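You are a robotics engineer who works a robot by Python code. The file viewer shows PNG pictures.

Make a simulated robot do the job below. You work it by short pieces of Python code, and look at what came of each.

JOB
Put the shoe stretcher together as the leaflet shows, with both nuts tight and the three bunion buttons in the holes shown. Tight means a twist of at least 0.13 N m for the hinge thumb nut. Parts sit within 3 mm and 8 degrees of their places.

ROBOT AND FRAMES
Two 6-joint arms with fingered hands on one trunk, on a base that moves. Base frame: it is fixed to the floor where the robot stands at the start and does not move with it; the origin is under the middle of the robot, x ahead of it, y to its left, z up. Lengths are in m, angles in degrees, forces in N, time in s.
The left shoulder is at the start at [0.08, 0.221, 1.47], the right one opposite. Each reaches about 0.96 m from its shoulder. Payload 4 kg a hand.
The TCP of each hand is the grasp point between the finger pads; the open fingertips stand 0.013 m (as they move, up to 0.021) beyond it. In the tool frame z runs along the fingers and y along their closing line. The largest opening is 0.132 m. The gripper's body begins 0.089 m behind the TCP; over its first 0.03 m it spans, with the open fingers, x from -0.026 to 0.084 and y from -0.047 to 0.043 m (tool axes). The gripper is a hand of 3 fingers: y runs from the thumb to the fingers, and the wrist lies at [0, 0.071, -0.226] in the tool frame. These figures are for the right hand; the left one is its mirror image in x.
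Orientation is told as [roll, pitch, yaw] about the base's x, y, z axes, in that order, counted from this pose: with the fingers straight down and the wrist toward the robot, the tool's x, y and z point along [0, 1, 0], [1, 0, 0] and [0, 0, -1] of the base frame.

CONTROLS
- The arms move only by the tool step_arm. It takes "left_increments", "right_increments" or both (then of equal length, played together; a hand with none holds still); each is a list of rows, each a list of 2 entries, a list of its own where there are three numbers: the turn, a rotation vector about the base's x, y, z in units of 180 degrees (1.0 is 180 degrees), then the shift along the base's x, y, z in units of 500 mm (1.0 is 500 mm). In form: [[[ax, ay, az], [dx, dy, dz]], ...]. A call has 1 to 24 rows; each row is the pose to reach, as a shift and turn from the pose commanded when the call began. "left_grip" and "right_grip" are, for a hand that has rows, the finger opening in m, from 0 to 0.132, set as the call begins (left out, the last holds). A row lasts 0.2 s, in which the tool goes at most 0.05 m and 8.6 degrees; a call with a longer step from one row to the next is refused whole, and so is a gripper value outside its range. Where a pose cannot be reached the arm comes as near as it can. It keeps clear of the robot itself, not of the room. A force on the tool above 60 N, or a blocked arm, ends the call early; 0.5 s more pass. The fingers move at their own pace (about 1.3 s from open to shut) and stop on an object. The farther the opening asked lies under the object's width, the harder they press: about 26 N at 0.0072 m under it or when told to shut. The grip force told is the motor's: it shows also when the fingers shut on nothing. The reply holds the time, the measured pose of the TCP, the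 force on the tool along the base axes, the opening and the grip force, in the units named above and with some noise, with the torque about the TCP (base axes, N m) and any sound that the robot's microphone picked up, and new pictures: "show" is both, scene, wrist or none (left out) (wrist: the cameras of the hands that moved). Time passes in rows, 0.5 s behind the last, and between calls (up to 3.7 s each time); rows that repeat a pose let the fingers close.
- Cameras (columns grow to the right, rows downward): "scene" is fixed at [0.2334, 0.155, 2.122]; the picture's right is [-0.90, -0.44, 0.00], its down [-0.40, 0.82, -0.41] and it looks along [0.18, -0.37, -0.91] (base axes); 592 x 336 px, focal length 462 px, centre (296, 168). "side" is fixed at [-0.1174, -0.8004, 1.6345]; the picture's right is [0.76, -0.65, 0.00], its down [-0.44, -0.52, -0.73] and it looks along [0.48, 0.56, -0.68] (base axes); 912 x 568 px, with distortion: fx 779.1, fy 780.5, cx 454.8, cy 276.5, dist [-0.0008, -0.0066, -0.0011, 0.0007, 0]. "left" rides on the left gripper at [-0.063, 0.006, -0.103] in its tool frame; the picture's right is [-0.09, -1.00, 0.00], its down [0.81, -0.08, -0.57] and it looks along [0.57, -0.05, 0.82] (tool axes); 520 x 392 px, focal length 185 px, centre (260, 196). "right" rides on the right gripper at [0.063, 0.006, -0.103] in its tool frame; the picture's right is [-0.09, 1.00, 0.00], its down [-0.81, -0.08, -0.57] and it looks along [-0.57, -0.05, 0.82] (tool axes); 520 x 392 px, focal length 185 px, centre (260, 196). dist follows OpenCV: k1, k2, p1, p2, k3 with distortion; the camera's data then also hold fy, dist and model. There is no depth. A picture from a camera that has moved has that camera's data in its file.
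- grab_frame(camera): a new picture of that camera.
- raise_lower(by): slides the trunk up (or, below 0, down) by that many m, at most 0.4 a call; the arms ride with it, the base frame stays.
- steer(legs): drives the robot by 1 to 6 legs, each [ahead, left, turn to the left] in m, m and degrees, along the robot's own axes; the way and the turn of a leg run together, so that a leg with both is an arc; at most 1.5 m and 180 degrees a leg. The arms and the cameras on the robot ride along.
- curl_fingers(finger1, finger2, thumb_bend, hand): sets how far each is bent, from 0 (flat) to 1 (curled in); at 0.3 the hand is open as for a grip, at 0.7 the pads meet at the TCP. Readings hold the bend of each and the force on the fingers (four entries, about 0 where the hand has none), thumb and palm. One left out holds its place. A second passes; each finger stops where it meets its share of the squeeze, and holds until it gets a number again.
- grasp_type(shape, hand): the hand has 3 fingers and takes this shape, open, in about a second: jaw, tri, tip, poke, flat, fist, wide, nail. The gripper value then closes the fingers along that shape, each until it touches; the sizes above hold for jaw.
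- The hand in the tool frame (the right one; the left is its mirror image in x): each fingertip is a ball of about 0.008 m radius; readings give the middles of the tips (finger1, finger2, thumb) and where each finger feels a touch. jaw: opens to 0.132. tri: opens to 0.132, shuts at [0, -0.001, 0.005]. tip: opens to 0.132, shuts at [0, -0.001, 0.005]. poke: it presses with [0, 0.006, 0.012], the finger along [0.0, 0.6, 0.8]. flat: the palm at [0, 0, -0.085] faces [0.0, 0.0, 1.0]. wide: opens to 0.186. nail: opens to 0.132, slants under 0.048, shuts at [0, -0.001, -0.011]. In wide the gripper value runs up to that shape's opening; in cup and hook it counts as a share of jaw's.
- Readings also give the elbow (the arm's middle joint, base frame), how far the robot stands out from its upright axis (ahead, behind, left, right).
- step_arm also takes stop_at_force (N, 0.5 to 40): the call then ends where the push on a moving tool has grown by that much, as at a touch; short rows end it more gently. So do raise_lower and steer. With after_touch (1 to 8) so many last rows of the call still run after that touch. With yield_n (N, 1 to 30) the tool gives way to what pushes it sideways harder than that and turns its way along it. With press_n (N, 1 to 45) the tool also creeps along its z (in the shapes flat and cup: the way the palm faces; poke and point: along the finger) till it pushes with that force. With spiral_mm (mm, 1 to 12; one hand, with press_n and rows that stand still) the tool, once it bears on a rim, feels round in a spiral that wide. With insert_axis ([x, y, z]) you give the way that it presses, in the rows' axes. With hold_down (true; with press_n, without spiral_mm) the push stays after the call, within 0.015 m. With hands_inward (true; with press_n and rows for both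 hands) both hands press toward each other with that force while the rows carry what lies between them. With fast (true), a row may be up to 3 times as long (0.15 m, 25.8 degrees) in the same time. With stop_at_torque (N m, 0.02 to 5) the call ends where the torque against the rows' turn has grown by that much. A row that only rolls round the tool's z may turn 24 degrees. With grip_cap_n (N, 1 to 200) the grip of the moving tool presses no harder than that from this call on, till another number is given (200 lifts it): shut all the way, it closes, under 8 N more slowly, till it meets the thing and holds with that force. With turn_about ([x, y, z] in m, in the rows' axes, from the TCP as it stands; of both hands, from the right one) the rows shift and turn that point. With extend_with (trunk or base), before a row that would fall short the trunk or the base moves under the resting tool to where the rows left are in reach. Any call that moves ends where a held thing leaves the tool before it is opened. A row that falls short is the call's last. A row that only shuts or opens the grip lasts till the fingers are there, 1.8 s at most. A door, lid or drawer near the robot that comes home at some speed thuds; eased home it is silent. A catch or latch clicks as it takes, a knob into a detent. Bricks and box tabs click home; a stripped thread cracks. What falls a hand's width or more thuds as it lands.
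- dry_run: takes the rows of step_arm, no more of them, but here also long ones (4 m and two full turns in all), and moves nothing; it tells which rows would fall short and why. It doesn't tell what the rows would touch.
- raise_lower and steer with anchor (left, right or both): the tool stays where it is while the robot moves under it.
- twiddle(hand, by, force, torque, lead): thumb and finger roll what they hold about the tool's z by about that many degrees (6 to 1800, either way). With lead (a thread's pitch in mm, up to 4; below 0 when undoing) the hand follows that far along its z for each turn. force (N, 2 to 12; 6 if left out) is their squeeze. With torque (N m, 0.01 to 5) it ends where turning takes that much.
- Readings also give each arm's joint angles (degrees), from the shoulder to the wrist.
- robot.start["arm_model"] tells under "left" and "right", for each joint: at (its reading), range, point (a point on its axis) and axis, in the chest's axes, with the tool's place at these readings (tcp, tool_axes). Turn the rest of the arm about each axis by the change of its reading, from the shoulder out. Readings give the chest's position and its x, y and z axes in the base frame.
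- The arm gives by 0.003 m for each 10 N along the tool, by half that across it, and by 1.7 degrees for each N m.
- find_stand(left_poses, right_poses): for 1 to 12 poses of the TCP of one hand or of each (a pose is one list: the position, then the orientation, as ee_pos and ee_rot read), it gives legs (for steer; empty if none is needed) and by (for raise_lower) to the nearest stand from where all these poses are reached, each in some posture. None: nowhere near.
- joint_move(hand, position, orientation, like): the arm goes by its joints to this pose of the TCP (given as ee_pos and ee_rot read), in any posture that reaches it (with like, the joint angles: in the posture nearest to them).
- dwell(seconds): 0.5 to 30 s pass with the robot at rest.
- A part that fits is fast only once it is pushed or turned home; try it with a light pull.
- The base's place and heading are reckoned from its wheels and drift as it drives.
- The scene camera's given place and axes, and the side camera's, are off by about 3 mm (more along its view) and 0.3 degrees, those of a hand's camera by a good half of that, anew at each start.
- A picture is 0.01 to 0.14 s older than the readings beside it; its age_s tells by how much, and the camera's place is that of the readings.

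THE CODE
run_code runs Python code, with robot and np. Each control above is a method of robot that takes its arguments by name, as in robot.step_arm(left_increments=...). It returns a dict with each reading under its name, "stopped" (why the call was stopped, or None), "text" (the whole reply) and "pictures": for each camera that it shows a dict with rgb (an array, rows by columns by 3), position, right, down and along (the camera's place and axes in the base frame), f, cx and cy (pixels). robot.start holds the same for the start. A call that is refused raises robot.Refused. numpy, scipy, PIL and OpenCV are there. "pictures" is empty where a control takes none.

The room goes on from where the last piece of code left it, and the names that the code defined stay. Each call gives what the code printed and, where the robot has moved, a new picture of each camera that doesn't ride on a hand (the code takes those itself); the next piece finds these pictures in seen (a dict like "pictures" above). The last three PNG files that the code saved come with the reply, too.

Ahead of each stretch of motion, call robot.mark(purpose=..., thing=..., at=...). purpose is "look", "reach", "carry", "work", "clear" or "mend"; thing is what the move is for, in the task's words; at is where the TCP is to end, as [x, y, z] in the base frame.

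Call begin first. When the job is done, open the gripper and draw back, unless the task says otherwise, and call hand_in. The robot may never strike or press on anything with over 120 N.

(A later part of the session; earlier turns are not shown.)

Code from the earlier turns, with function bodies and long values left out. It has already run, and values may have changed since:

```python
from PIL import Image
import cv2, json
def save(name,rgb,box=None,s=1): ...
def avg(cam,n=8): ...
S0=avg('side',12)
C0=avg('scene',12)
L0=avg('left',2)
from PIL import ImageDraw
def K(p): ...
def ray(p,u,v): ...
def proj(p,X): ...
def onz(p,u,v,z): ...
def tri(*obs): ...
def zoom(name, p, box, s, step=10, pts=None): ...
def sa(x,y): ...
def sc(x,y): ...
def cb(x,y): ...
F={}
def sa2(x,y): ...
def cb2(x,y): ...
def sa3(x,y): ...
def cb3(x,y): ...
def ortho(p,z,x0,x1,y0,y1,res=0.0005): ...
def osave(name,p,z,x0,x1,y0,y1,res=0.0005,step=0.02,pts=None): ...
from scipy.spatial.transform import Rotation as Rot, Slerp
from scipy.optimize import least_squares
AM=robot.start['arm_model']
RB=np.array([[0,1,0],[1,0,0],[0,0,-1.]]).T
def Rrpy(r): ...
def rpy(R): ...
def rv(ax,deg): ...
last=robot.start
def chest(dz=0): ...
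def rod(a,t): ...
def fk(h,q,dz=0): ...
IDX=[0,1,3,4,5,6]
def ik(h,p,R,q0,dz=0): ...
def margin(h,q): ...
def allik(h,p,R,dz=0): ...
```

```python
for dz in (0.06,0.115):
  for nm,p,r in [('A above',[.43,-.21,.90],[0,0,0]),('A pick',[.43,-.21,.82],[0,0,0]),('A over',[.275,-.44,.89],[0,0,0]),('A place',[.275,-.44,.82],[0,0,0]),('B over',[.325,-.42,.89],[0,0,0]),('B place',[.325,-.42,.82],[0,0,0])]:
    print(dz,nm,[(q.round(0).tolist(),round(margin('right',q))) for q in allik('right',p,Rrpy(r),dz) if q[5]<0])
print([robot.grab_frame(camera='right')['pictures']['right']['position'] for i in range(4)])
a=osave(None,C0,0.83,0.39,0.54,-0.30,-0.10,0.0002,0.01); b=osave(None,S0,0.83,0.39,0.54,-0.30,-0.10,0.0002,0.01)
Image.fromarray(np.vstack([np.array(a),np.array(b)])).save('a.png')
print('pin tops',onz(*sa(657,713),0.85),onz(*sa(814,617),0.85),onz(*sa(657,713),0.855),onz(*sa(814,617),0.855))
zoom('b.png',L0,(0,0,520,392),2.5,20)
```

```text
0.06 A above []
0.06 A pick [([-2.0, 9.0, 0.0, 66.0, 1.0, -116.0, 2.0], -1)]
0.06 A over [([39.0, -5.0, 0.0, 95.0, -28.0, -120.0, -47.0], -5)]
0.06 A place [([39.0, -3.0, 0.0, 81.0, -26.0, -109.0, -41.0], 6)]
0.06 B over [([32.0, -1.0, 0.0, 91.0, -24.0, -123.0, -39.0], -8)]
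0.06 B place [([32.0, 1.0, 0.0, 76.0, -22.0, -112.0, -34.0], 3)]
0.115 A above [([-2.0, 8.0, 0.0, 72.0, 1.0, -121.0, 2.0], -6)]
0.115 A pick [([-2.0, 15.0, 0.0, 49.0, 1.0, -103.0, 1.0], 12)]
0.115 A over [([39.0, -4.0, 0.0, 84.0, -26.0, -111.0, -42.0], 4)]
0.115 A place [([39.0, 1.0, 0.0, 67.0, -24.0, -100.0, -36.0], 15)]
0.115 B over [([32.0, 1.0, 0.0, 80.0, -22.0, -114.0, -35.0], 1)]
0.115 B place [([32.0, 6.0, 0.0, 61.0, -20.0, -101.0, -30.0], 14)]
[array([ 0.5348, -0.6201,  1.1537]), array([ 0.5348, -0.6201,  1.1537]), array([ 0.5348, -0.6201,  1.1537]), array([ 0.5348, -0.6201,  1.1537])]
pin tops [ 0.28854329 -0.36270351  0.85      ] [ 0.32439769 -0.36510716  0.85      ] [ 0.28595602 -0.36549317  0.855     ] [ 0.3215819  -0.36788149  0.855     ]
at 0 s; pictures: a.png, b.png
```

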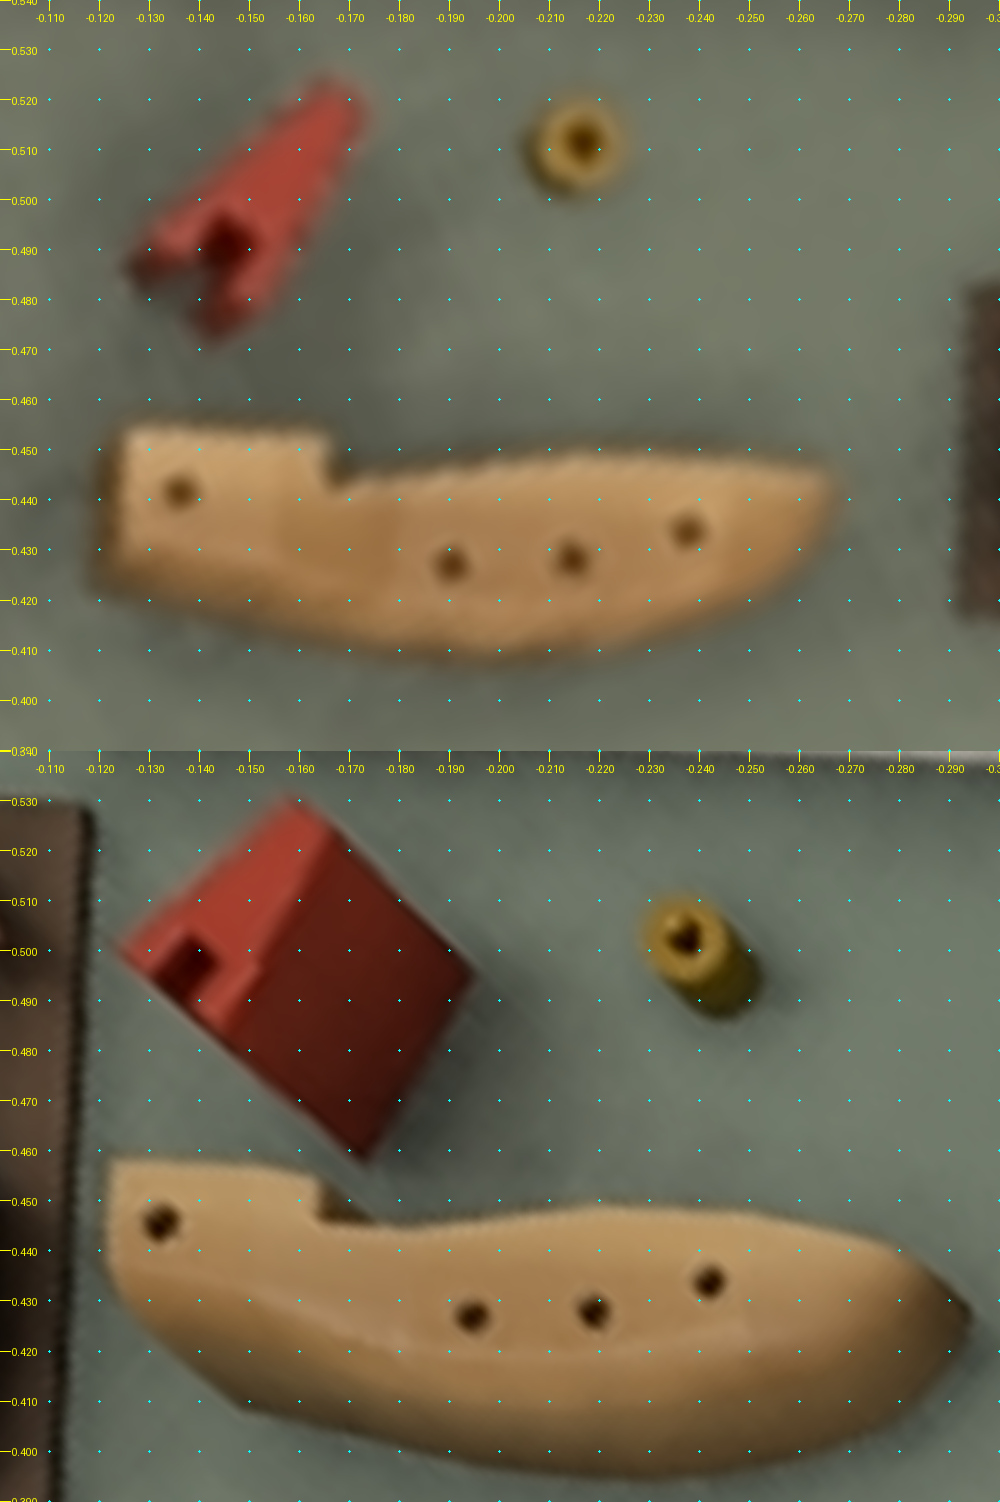

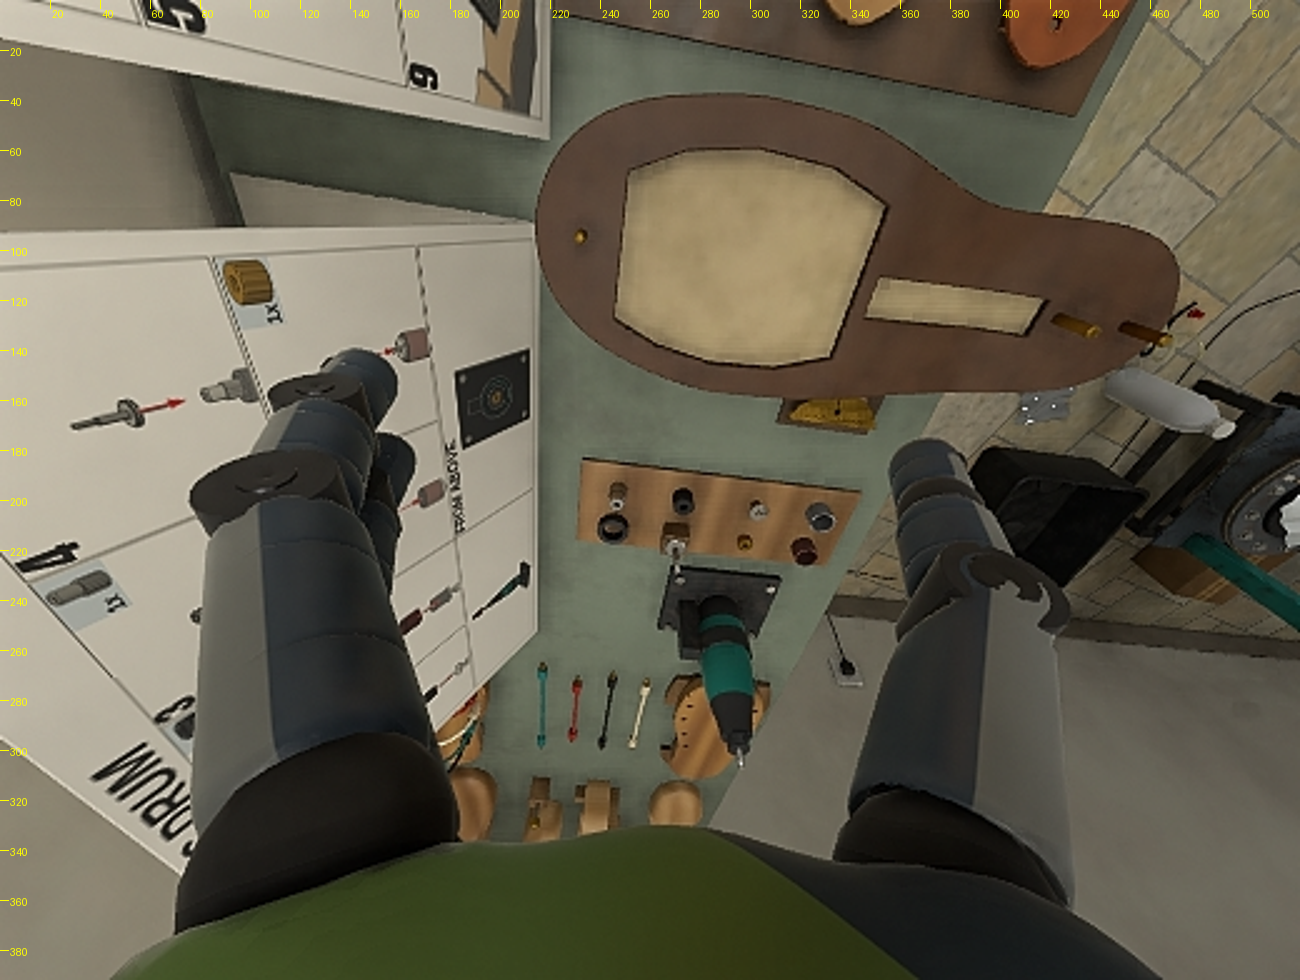

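```python
from scipy.interpolate import BSpline
def pose(h='right',r=None):
    r=r or last
    return np.array(r[h+'_ee_pos']),Rrpy(r[h+'_ee_rot'])
def dense(wps,blend=0.04):
    # wps: list of (p,R); corners rounded by quadratic Beziers
    P=[np.array(w[0],float) for w in wps];Rs=Rot.from_matrix([w[1] for w in wps]);n=len(P)
    sl=Slerp(np.arange(n),Rs)
    def at(t):
        i=min(int(t),n-2);return P[i]+(t-i)*(P[i+1]-P[i]),sl(min(max(t,0),n-1))
    L=[max(np.linalg.norm(P[i+1]-P[i]),1e-6) for i in range(n-1)]
    out=[];t0=0
    for i in range(1,n):
        a=min(0.5,blend/L[i-1]) if i<n-1 else 0
        for t in np.linspace(t0,i-a,40): out.append(at(t))
        if i<n-1:
            b=min(0.5,blend/L[i]);p0,r0=at(i-a);p1,r1=at(i);p2,r2=at(i+b)
            s1=Slerp([0,1],Rot.concatenate([r0,r1]));s2=Slerp([0,1],Rot.concatenate([r1,r2]))
            for u in np.linspace(0,1,20)[1:-1]:
                out.append(((1-u)**2*p0+2*u*(1-u)*p1+u*u*p2,Slerp([0,1],Rot.concatenate([s1(u),s2(u)]))(u)))
            t0=i+b
    return out
def plan(wps,v=0.04,w=7.5,blend=0.04,N=None,start=None,h='right'):
    wps=[start or pose(h)]+list(wps)
    D=dense(wps,blend)
    ds=[max(np.linalg.norm(b[0]-a[0])/v,np.degrees((b[1]*a[1].inv()).magnitude())/w) for a,b in zip(D,D[1:])]
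    s=np.r_[0,np.cumsum(ds)]
    n=N or 1
    while True:
        k=np.arange(n);wt=np.minimum(1,np.minimum((k+1)/2.0,(n-k)/3.0))
        if N or wt.sum()>=s[-1]: break
        n+=1
    ss=np.cumsum(wt)/wt.sum()*s[-1];out=[]
    for x in ss:
        i=min(max(np.searchsorted(s,x)-1,0),len(D)-2);u=0 if ds[i]<1e-12 else min(1,max(0,(x-s[i])/ds[i]))
        out.append((D[i][0]+u*(D[i+1][0]-D[i][0]),Slerp([0,1],Rot.concatenate([D[i][1],D[i+1][1]]))(u).as_matrix()))
    return out
def torows(path,st):
    return [[(Rot.from_matrix(R@st[1].T).as_rotvec()/np.pi).tolist(),((p-st[0])/0.5).tolist()] for p,R in path]
def chk(path,h='right',dz=0,q=None,verbose=True):
    q=np.array(last[h+'_joint angles'] if q is None else q,float);qs=[]
    for p,R in path:
        q,e=ik(h,p,R,q,dz);qs.append(q)
        if verbose: print(p.round(3),rpy(R).round(0),q.round(0),'m %.0f'%margin(h,q),'' if e<1e-3 else 'ERR %.3f'%e)
    return qs
def rep(r,h='right'):
    global last
    last=r
    print('t',r['time'],'stopped',r['stopped'])
    for k in ('ee_pos','ee_rot','force','moment','gripper_width','grasp_force','finger forces','fingertips','joint angles'): print(' ',k,r[h+'_'+k],end=';')
    print(' chest',r['chest position'])
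    known=('left_','right_','time','trunk travel','robot x','stands out','chest')
    for l in r['text'].split('\n'):
        if not l.startswith(known) or 'mean' in l or 'touch' in l: print('  |',l)
    return r
def run(path,h='right',grip=None,st=None,**kw):
    st=st or pose(h)
    a={h+'_increments':torows(path,st)}
    if grip is not None: a[h+'_grip']=grip
    return rep(robot.step_arm(**a,**kw),h)
def rel(ds,h='right',grip=None,rots=None,**kw):
    rows=[[[0,0,0] if rots is None else (np.array(rots[i])/180).tolist(),(np.array(d)/0.5).tolist()] for i,d in enumerate(ds)]
    a={h+'_increments':rows}
    if grip is not None: a[h+'_grip']=grip
    return rep(robot.step_arm(**a,**kw),h)
np.set_printoptions(suppress=True,precision=4,linewidth=160)
st=(pose()[0]+[0,0,0.115],pose()[1])
path=plan([([0.47,-0.50,1.06],Rrpy([0,-14,0])),([0.425,-0.215,0.93],Rrpy([0,-14,-3])),([0.428,-0.212,0.87],Rrpy([0,-5,-3]))],start=st,blend=0.08)
qs=chk(path,dz=0.115)
```

```text
[ 0.524 -0.665  1.156] [ 0. -1.  0.] [  41.   56.    0.   35.  -28. -120.  -49.] m -5 
[ 0.514 -0.634  1.138] [ 0. -4.  0.] [  40.   46.    0.   52.  -28. -125.  -51.] m -10 
[ 0.504 -0.603  1.12 ] [ 0. -6.  0.] [  39.   39.    0.   64.  -26. -127.  -50.] m -12 
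[ 0.493 -0.571  1.101] [ 0. -8.  0.] [  38.   32.    0.   73.  -24. -128.  -49.] m -13 
[ 0.483 -0.539  1.083] [ -0. -11.  -0.] [  36.   26.    0.   80.  -22. -128.  -46.] m -13 
[ 0.475 -0.507  1.066] [ -0. -12.  -0.] [  34.   20.    0.   85.  -19. -127.  -43.] m -12 
[ 0.467 -0.474  1.049] [ -0. -13.  -0.] [  32.   15.    0.   90.  -17. -127.  -39.] m -12 
[ 0.461 -0.441  1.033] [ -0. -14.  -1.] [  29.   11.    0.   92.  -15. -126.  -35.] m -11 
[ 0.455 -0.407  1.017] [  0. -14.  -1.] [  25.    8.    0.   94.  -13. -125.  -30.] m -10 
[ 0.45  -0.373  1.002] [  0. -14.  -1.] [  21.    5.    0.   95.  -11. -124.  -24.] m -9 
[ 0.445 -0.339  0.986] [ -0. -14.  -2.] [  17.    2.    0.   96.   -8. -123.  -18.] m -8 
[ 0.439 -0.305  0.971] [  0. -14.  -2.] [  13.    0.    0.   96.   -5. -121.  -12.] m -6 
[ 0.434 -0.271  0.955] [  0. -14.  -2.] [   8.   -1.    0.   95.   -3. -119.   -6.] m -4 
[ 0.429 -0.239  0.936] [  0. -13.  -3.] [   3.   -2.    0.   92.   -0. -117.   -0.] m -2 
[ 0.426 -0.215  0.907] [  0. -11.  -3.] [  -1.   -0.    0.   85.    2. -114.    4.] m 1 
[ 0.427 -0.213  0.883] [ 0. -7. -3.] [  -1.    4.    0.   76.    2. -113.    4.] m 2 
[ 0.428 -0.212  0.87 ] [ 0. -5. -3.] [  -1.    6.    0.   71.    2. -112.    4.] m 3
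at 0 s; pictures: none, as the robot has not moved
```

```python
wps=[([0.50,-0.60,1.09],Rrpy([0,-22,0])),([0.465,-0.45,1.02],Rrpy([0,-27,0])),([0.425,-0.215,0.92],Rrpy([0,-17,-3])),([0.428,-0.212,0.865],Rrpy([0,-5,-3]))]
path=plan(wps,start=st,blend=0.06)
qs=chk(path,dz=0.115,verbose=False); print([round(margin('right',q)) for q in qs])
if min(margin('right',q) for q in qs)>-1.5:
    robot.mark(purpose='reach',thing='near toe half',at=[0.428,-0.212,0.82])
    rep(robot.raise_lower(by=0.115))
    path=plan(wps,blend=0.06)
    d=robot.dry_run(right_increments=torows(path,pose())); print(d['text'])
```

```text
[-5, -7, -5, -4, -3, -2, 0, 1, 1, 2, 2, 2, 3, 4, 4, 4, 4]
at 0 s; pictures: none, as the robot has not moved
```

```python
wps=[([0.522,-0.655,1.135],Rrpy([0,-17,0])),([0.50,-0.58,1.08],Rrpy([0,-29,0])),([0.465,-0.45,1.02],Rrpy([0,-29,0])),([0.425,-0.215,0.92],Rrpy([0,-17,-3])),([0.428,-0.212,0.865],Rrpy([0,-5,-3]))]
path=plan(wps,start=st,blend=0.06)
qs=chk(path,dz=0.115,verbose=False); print([round(margin('right',q)) for q in qs])
if min(margin('right',q) for q in qs)>-1.5:
    robot.mark(purpose='reach',thing='near toe half',at=[0.428,-0.212,0.82])
    rep(robot.raise_lower(by=0.115))
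    path=plan(wps,blend=0.06)
    d=robot.dry_run(right_increments=torows(path,pose())); print(d['text'])
```

```text
[-3, -5, -4, -2, 0, 1, 1, 2, 3, 3, 3, 3, 3, 3, 4, 4, 4, 4]
at 0 s; pictures: none, as the robot has not moved
```

```python
wps=[([0.535,-0.655,1.11],Rrpy([0,-12,0])),([0.51,-0.58,1.05],Rrpy([0,-25,0])),([0.465,-0.45,1.0],Rrpy([0,-27,0])),([0.425,-0.215,0.92],Rrpy([0,-17,-3])),([0.428,-0.212,0.865],Rrpy([0,-5,-3]))]
path=plan(wps,start=st,blend=0.06)
qs=chk(path,dz=0.115,verbose=False); print([round(margin('right',q)) for q in qs])
if min(margin('right',q) for q in qs)>-1.5:
    robot.mark(purpose='reach',thing='near toe half',at=[0.428,-0.212,0.82])
    rep(robot.raise_lower(by=0.115))
    path=plan(wps,blend=0.06)
    d=robot.dry_run(right_increments=torows(path,pose())); print(d['text'])
```

```text
[-1, -1, 0, 2, 3, 3, 4, 4, 4, 4, 4, 4, 4, 4, 4, 4, 4]
t 2.0 stopped None
  ee_pos [0.5287, -0.6819, 1.1647];  ee_rot [0.0, 0.1, 0.0];  force [0.2, -0.4, 0.0];  moment [-0.01, -0.02, 0.0];  gripper_width 0.1318;  grasp_force 0.1;  finger forces [0.0, 0.0, 0.0, 0.1, 0.0, 0.0];  fingertips [[0.0114, 0.0745, 0.0043], [-0.012, 0.0738, 0.0049], [0.0007, -0.0745, 0.0038]];  joint angles [41.8, 63.6, 0.0, 22.8, -28.3, -115.5, -47.5]; chest [0.0059, 0.0003, 1.5849]
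right hand would fall short: row 1, 2, 3, 4, 5, 6, 7, 8, 9, 10, 11, 12, 13, 14, 15, 16, 17 (row 1: joint 5 at its end (1 is at the shoulder); short by 0.009 m and 2.0 degrees; another posture of the arm reaches the last pose; with extend_with the robot looks for a place from which the rows are in reach)
right fingertips at the last pose, as now bent (base frame): [[0.501, -0.203, 0.869], [0.499, -0.227, 0.869], [0.352, -0.207, 0.857]]
at 2 s; pictures: scene, side
```

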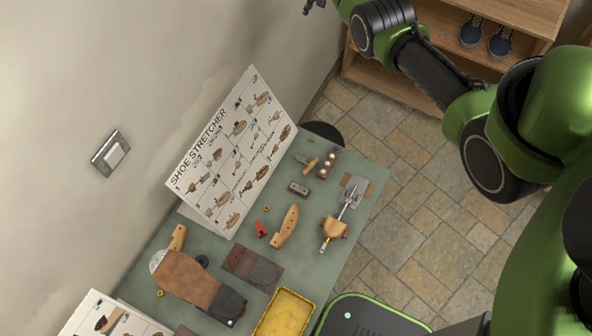

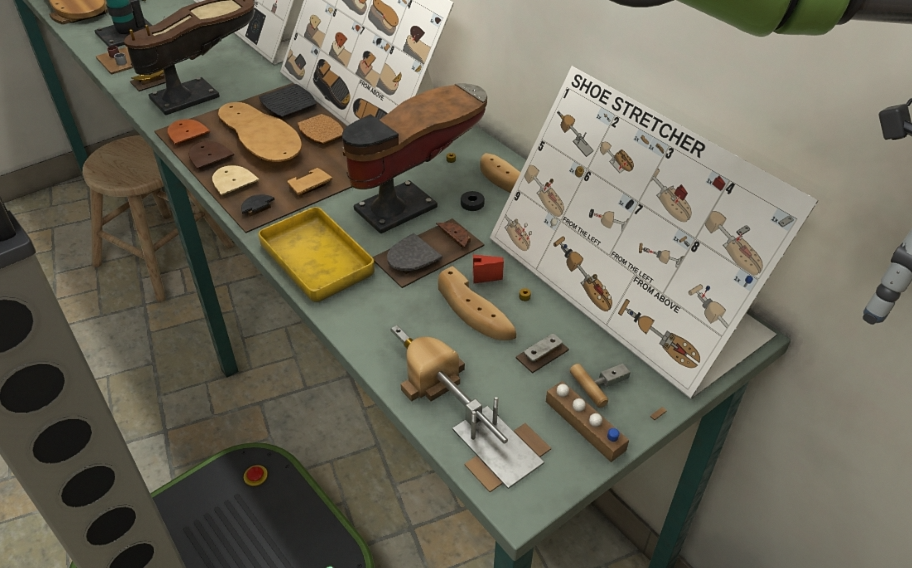

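```python
S1=avg('side',10)
src=np.float32([[572.5,66],[817,200],[692,398],[490,238.5]])-0.5
W,H=1500,1070
M=cv2.getPerspectiveTransform(src,np.float32([[0,0],[W,0],[W,H],[0,H]]))
Image.fromarray(cv2.warpPerspective(S1['rgb'],M,(W,H),flags=cv2.INTER_CUBIC)).save('a.png')
def dry(path,h='right',st=None):
    d=robot.dry_run(**{h+'_increments':torows(path,st or pose(h))}); return d['text'].split('\n')[0]
for p,r in [([.428,-.212,.82],[0,0,0]),([.428,-.212,.865],[0,-5,0]),([.428,-.212,.865],[0,-10,0]),([.275,-.44,.885],[0,0,0]),([.275,-.44,.885],[0,-4,0]),([.325,-.42,.885],[0,0,0]),([.325,-.42,.885],[0,-4,0]),([.325,-.42,.885],[0,-8,0])]:
    q,e=ik('right',np.array(p),Rrpy(r),[20,0,0,80,-10,-110,-20])
    print(p,r,q.round(0),dry([(np.array([0.5,-0.55,1.0]),Rrpy([0,-35,0])),(np.array(p),Rrpy(r))]))
```

```text
[0.428, -0.212, 0.82] [0, 0, 0] [  -1.   14.    0.   50.    1. -104.    1.] right hand would fall short: row 1, 2 (row 1: joint 5 at its end (1 is at the shoulder); short by 0.21 m and 35.0 degrees; another posture of the arm reaches the last pose; with extend_with the robot looks for a place from which the rows are in reach)
[0.428, -0.212, 0.865] [0, -5, 0] [  -1.    6.    0.   70.    1. -111.    1.] right hand would fall short: row 1, 2 (row 1: joint 5 at its end (1 is at the shoulder); short by 0.21 m and 35.0 degrees; another posture of the arm reaches the last pose; with extend_with the robot looks for a place from which the rows are in reach)
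[0.428, -0.212, 0.865] [0, -10, 0] [  -1.    2.    0.   75.    1. -107.    1.] right hand would fall short: row 1, 2 (row 1: joint 5 at its end (1 is at the shoulder); short by 0.21 m and 35.0 degrees; another posture of the arm reaches the last pose; with extend_with the robot looks for a place from which the rows are in reach)
[0.275, -0.44, 0.885] [0, 0, 0] [  40.   -4.    0.   84.  -26. -111.  -42.] right hand would fall short: row 1, 2 (row 1: joint 5 at its end (1 is at the shoulder); short by 0.21 m and 35.0 degrees; another posture of the arm reaches the last pose; with extend_with the robot looks for a place from which the rows are in reach)
[0.275, -0.44, 0.885] [0, -4, 0] [  41.   -6.    0.   86.  -24. -108.  -43.] right hand would fall short: row 1, 2 (row 1: joint 5 at its end (1 is at the shoulder); short by 0.21 m and 35.0 degrees; another posture of the arm reaches the last pose; with extend_with the robot looks for a place from which the rows are in reach)
[0.325, -0.42, 0.885] [0, 0, 0] [  32.    1.    0.   79.  -22. -113.  -35.] right hand would fall short: row 1, 2 (row 1: joint 5 at its end (1 is at the shoulder); short by 0.21 m and 35.0 degrees; another posture of the arm reaches the last pose; with extend_with the robot looks for a place from which the rows are in reach)
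[0.325, -0.42, 0.885] [0, -4, 0] [  34.   -1.    0.   82.  -20. -110.  -36.] right hand would fall short: row 1, 2 (row 1: joint 5 at its end (1 is at the shoulder); short by 0.21 m and 35.0 degrees; another posture of the arm reaches the last pose; with extend_with the robot looks for a place from which the rows are in reach)
[0.325, -0.42, 0.885] [0, -8, 0] [  35.   -4.    0.   85.  -19. -107.  -37.] right hand would fall short: row 1, 2 (row 1: joint 5 at its end (1 is at the shoulder); short by 0.21 m and 35.0 degrees; another posture of the arm reaches the last pose; with extend_with the robot looks for a place from which the rows are in reach)
at 2 s; pictures: scene, side, a.png
```

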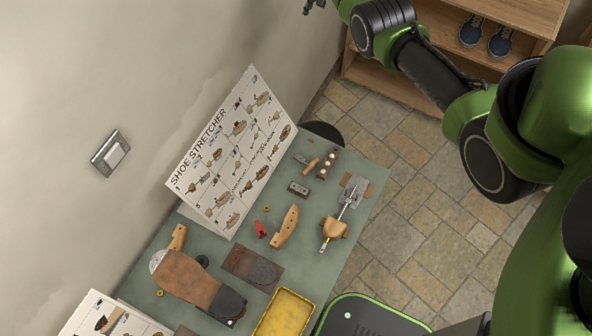

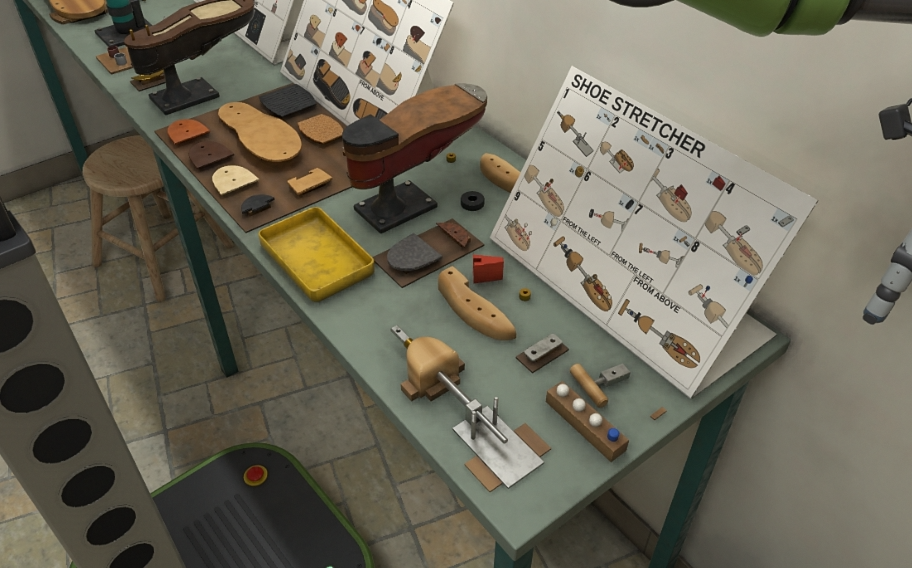

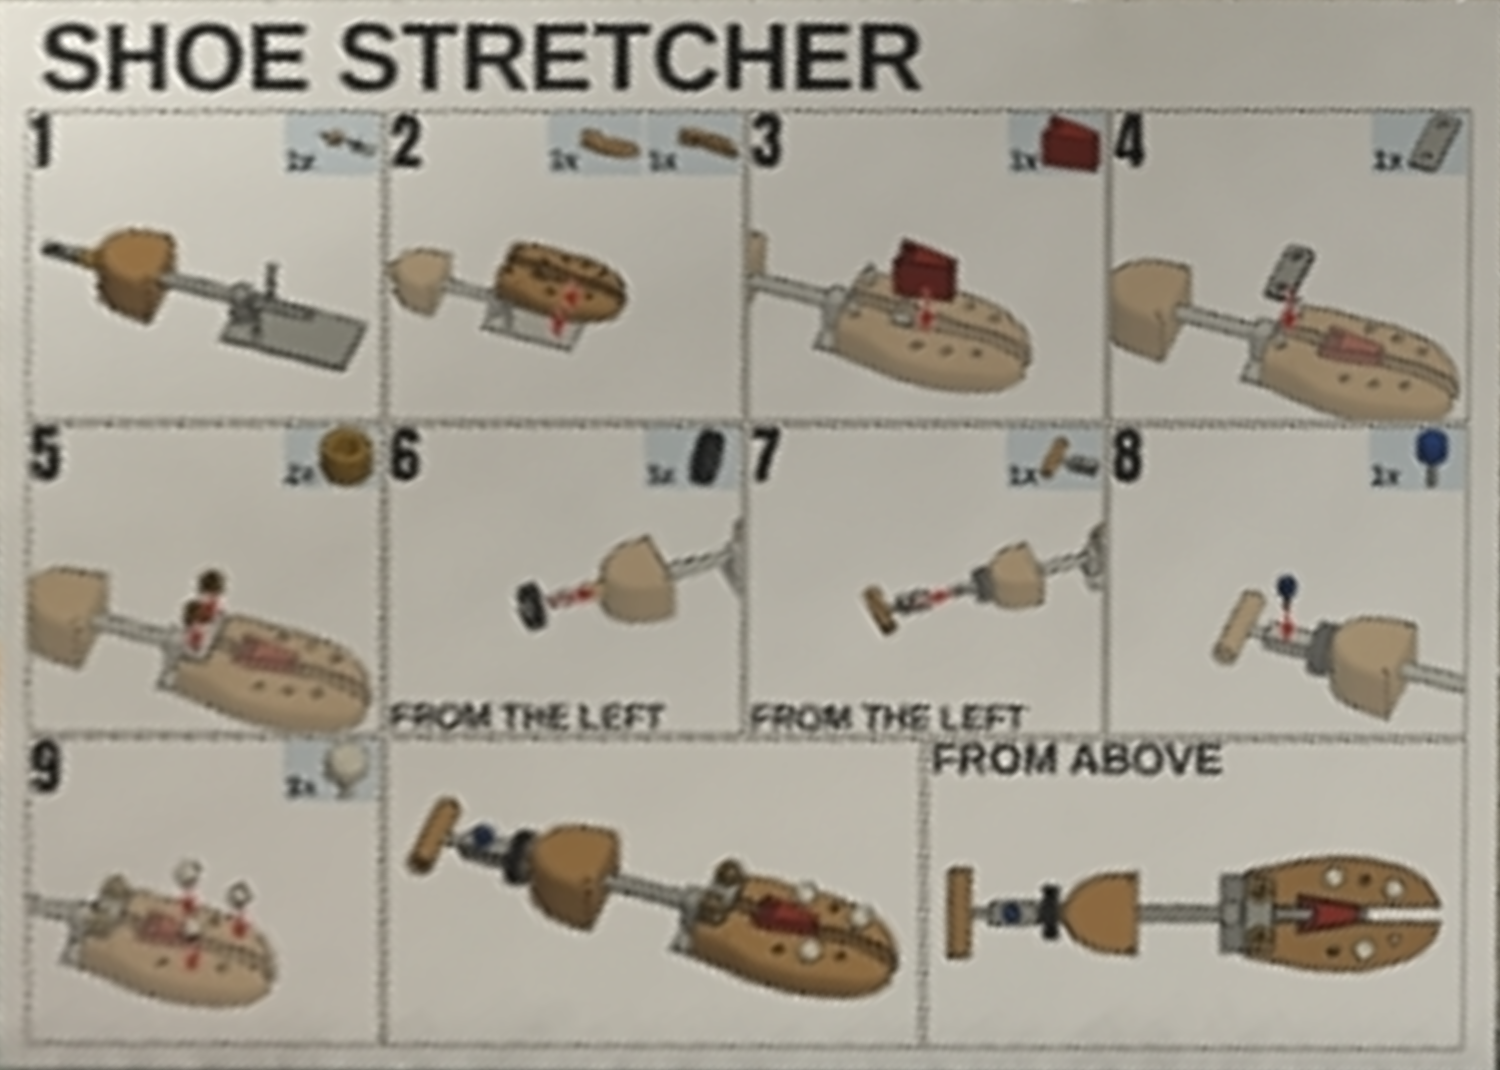

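```python
def jwps(h,target,q0=None,n=8,dz=0,qg=None):
    q0=np.array(last[h+'_joint angles'] if q0 is None else q0,float)
    q1,e=ik(h,np.array(target[0],float),target[1],q0 if qg is None else qg,dz)
    p0,R0=pose(h);f0=fk(h,q0,dz)
    dp=p0-f0[0];dR=Rot.from_matrix(R0@f0[1].T).as_rotvec();out=[]
    for u in np.linspace(0,1,n+1)[1:]:
        p,R,_=fk(h,q0+u*(q1-q0),dz);out.append((p+(1-u)*dp,Rot.from_rotvec((1-u)*dR).as_matrix()@R))
    return out
w1=jwps('right',([0.49,-0.52,1.0],Rrpy([0,-26,0])),n=4)
for p,R in w1: print(p,rpy(R))
wps=w1+[([0.425,-0.225,0.915],Rrpy([0,-19,-3])),([0.428,-0.212,0.865],Rrpy([0,-6,-3]))]
path=plan(wps,blend=0.06)
qs=chk(path,verbose=False); print([round(margin('right',q)) for q in qs]); print(dry(path))
for p,r in [([.428,-.212,.82],[0,0,0]),([.428,-.212,.865],[0,-3,0]),([.428,-.212,.865],[0,-1,0]),([.275,-.44,.885],[0,0,0]),([.325,-.42,.885],[0,0,0]),([.325,-.42,.895],[0,0,0])]:
    q,e=ik('right',np.array(p),Rrpy(r),[20,0,0,80,-10,-110,-20])
    print(p,r,q.round(0),dry(w1+[(np.array(p),Rrpy([0,-20,0])),(np.array(p),Rrpy(r))]))
```

```text
[ 0.5349 -0.6541  1.1027] [-0.2941 -6.3993  0.1163]
[ 0.5298 -0.6166  1.0528] [ -0.4205 -12.9238   0.1815]
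[ 0.5143 -0.5712  1.0178] [ -0.3404 -19.4619   0.1595]
[ 0.49 -0.52  1.  ] [ -0. -26.  -0.]
[1, 1, 2, 4, 5, 6, 7, 6, 6, 5, 5, 6, 6, 6, 5, 5, 5]
every row is in reach
[0.428, -0.212, 0.82] [0, 0, 0] [  -1.   14.    0.   50.    1. -104.    1.] every row is in reach
[0.428, -0.212, 0.865] [0, -3, 0] [  -1.    7.    0.   68.    1. -112.    1.] every row is in reach
[0.428, -0.212, 0.865] [0, -1, 0] [  -1.    9.    0.   66.    1. -113.    1.] every row is in reach
[0.275, -0.44, 0.885] [0, 0, 0] [  40.   -4.    0.   84.  -26. -111.  -42.] every row is in reach
[0.325, -0.42, 0.885] [0, 0, 0] [  32.    1.    0.   79.  -22. -113.  -35.] every row is in reach
[0.325, -0.42, 0.895] [0, 0, 0] [  32.    0.    0.   81.  -22. -115.  -36.] every row is in reach
at 2 s; pictures: scene, side
```

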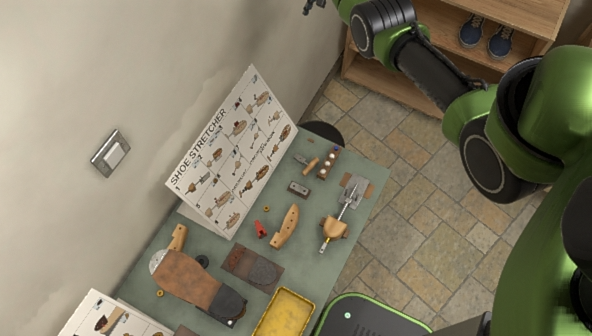

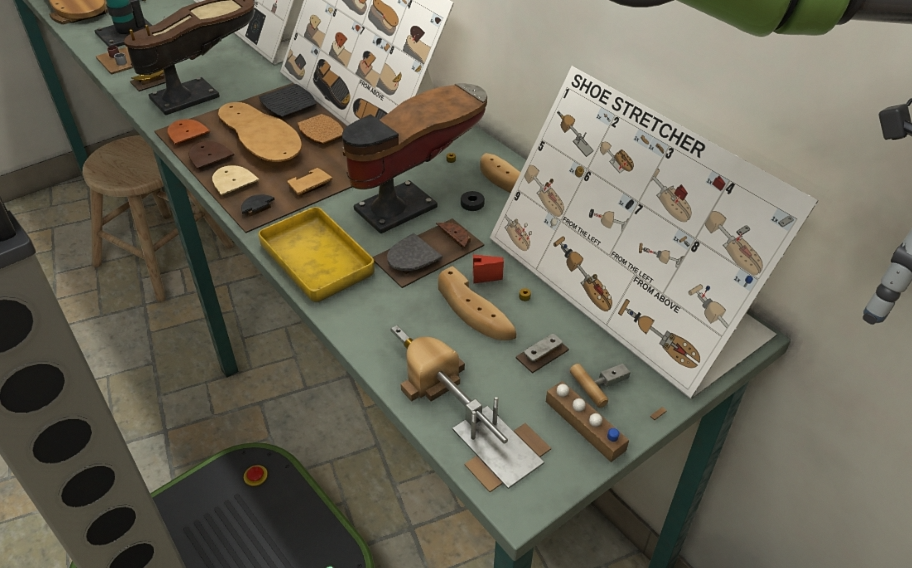

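```python
wps=w1+[([0.425,-0.225,0.915],Rrpy([0,-19,0])),([0.428,-0.206,0.865],Rrpy([0,-4,0]))]
path=plan(wps,blend=0.06); print(dry(path))
robot.mark(purpose='reach',thing='near toe half',at=[0.428,-0.206,0.82])
r=run(path,grip=0.066)
R1=avg('right',4); print({k:v for k,v in R1.items() if k!='rgb'})
pts=[F[k][0] for k in ['A hinge','A h1','A h2','A h3','nut1','strap h near','strap h far','tang hole','b1','b2','b3','handle hole','rod end','block top']]
zoom('a.png',R1,(0,0,520,392),2.8,20,pts=proj(R1,pts))
S2=avg('side',4); zoom('b.png',S2,(330,0,650,350),3.6,20)
```

```text
every row is in reach
t 6.2 stopped None
  ee_pos [0.4274, -0.2043, 0.8665];  ee_rot [-0.2, -4.2, -0.2];  force [0.5, -0.3, 0.3];  moment [0.01, 0.06, 0.01];  gripper_width 0.066;  grasp_force 0.1;  finger forces [0.0, 0.0, 0.0, 0.1, 0.0, 0.0];  fingertips [[0.0118, 0.0411, 0.0045], [-0.0115, 0.041, 0.0047], [-0.0003, -0.042, 0.0046]];  joint angles [-2.3, 5.7, 0.0, 70.7, 1.5, -112.2, 2.6]; chest [0.0049, 0.0017, 1.5841]
  | right joints allow a turn about the tool's z of: [170.0, -180.0]
{'position': array([ 0.4243, -0.1405,  0.9697]), 'right': array([ 0.9927, -0.0977,  0.0702]), 'down': array([-0.1203, -0.812 ,  0.5711]), 'along': array([ 0.0012, -0.5754, -0.8179]), 'f': 185.2, 'cx': 260.0, 'cy': 196.0, 'age_s': 0.049}
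at 6 s; pictures: scene, side, a.png, b.png
```

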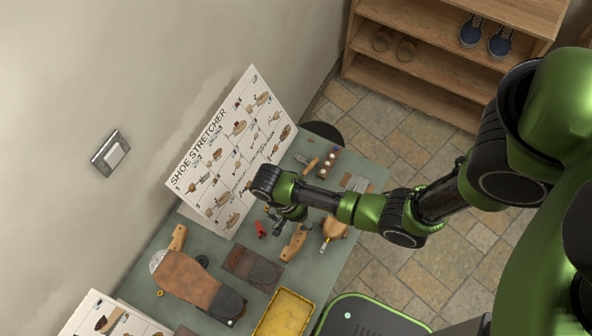

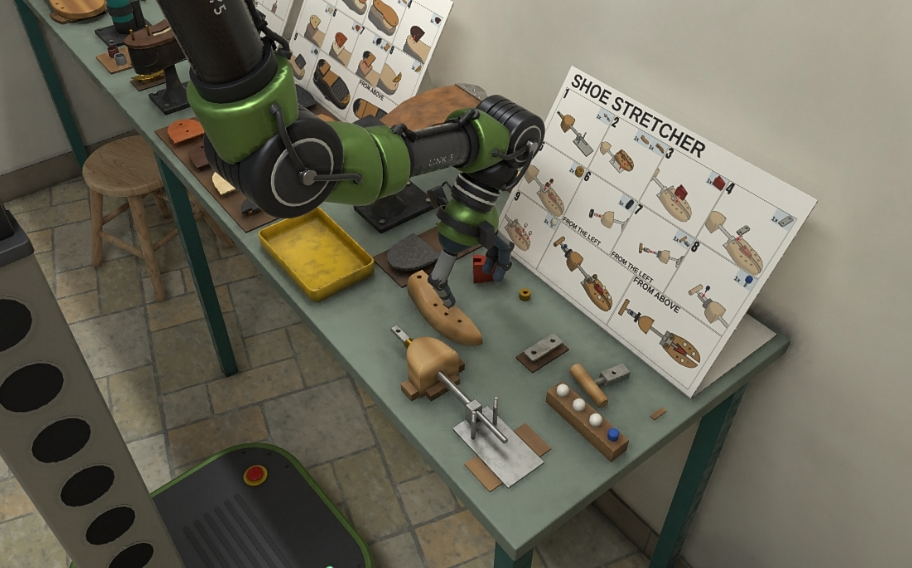

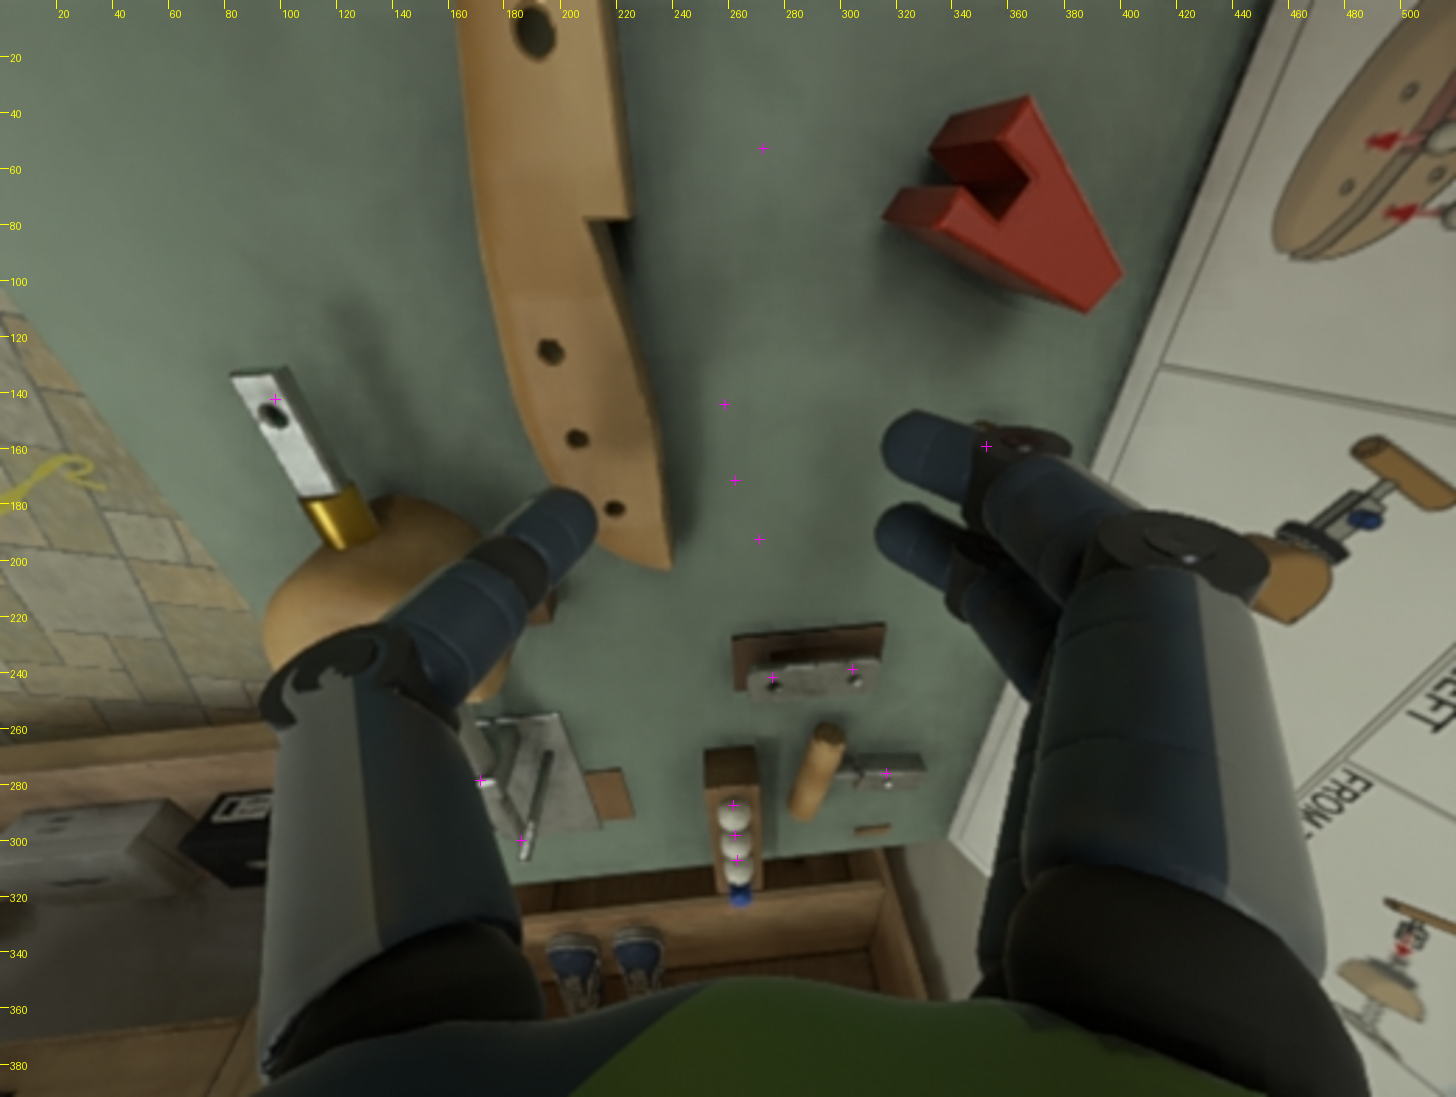

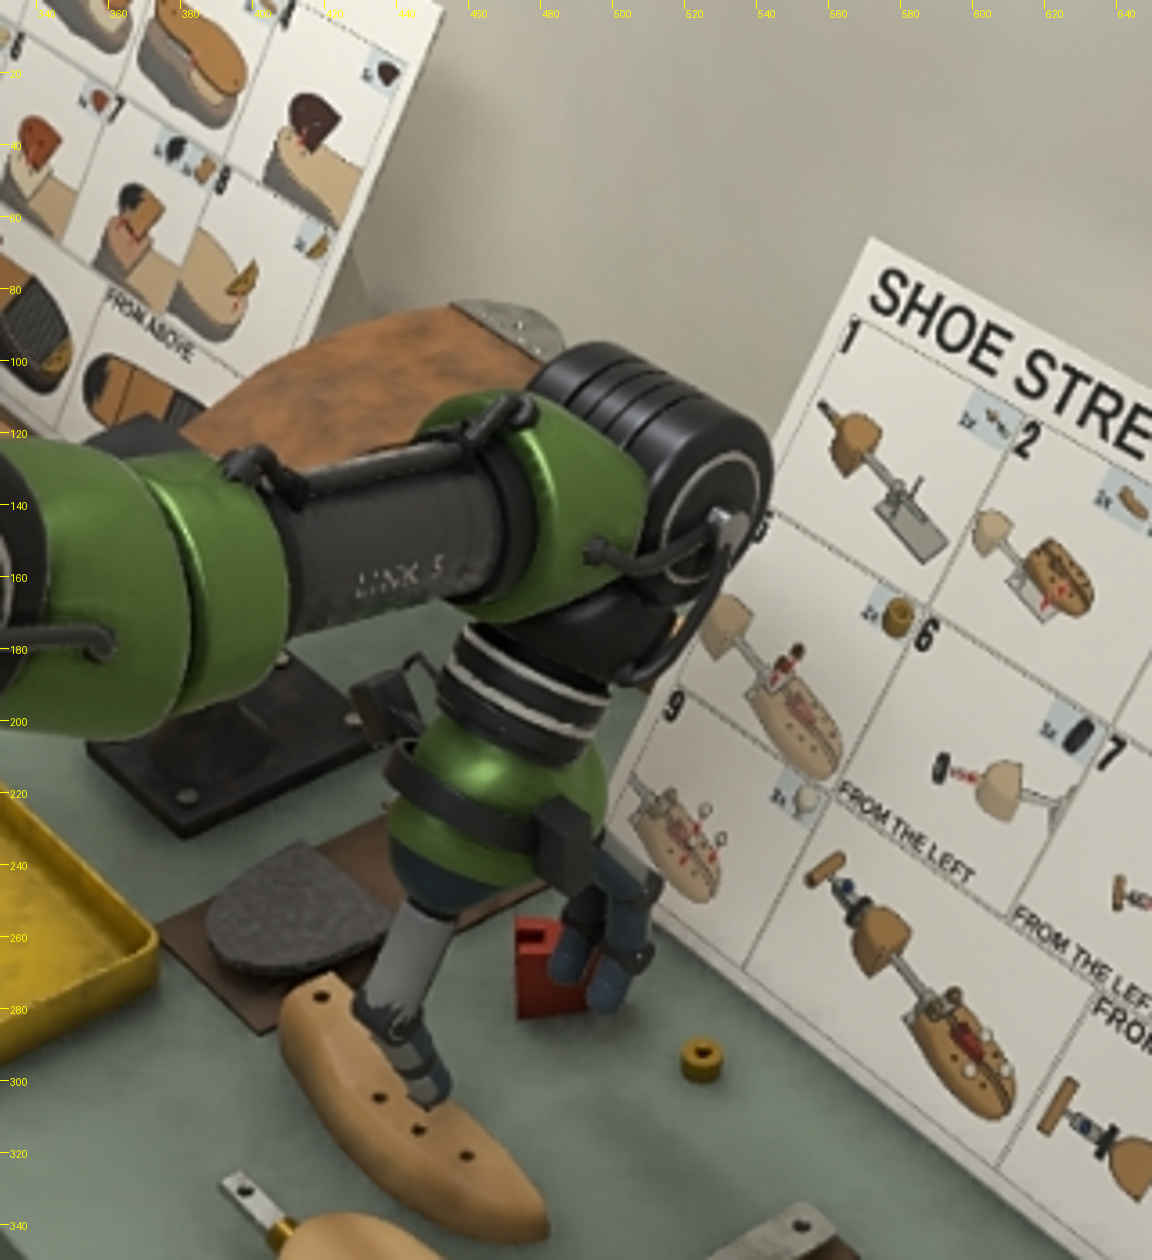

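```python
C2=avg('scene',6)
def tips(h='right',r=None):
    r=r or last;p,R=pose(h,r);return np.array(r[h+'_fingertips'])@R.T+p
def circ(p,X,rad,n=16):
    d=X-p['position'];d/=np.linalg.norm(d);a=np.cross(d,[0.3,0.5,0.1]);a/=np.linalg.norm(a);b=np.cross(d,a)
    return proj(p,[X+rad*(np.cos(t)*a+np.sin(t)*b) for t in np.linspace(0,2*np.pi,n,endpoint=False)])
T=tips()
zoom('a.png',R1,(170,110,380,230),7,10,pts=np.vstack([circ(R1,t,0.008) for t in T]))
zoom('b.png',S2,(380,240,540,360),8,10,pts=np.vstack([circ(S2,t,0.008) for t in T]))
zoom('c.png',C2,(240,170,350,280),10,10,pts=np.vstack([circ(C2,t,0.008,6) for t in T]))
```

```text
at 6 s; pictures: a.png, b.png, c.png
```

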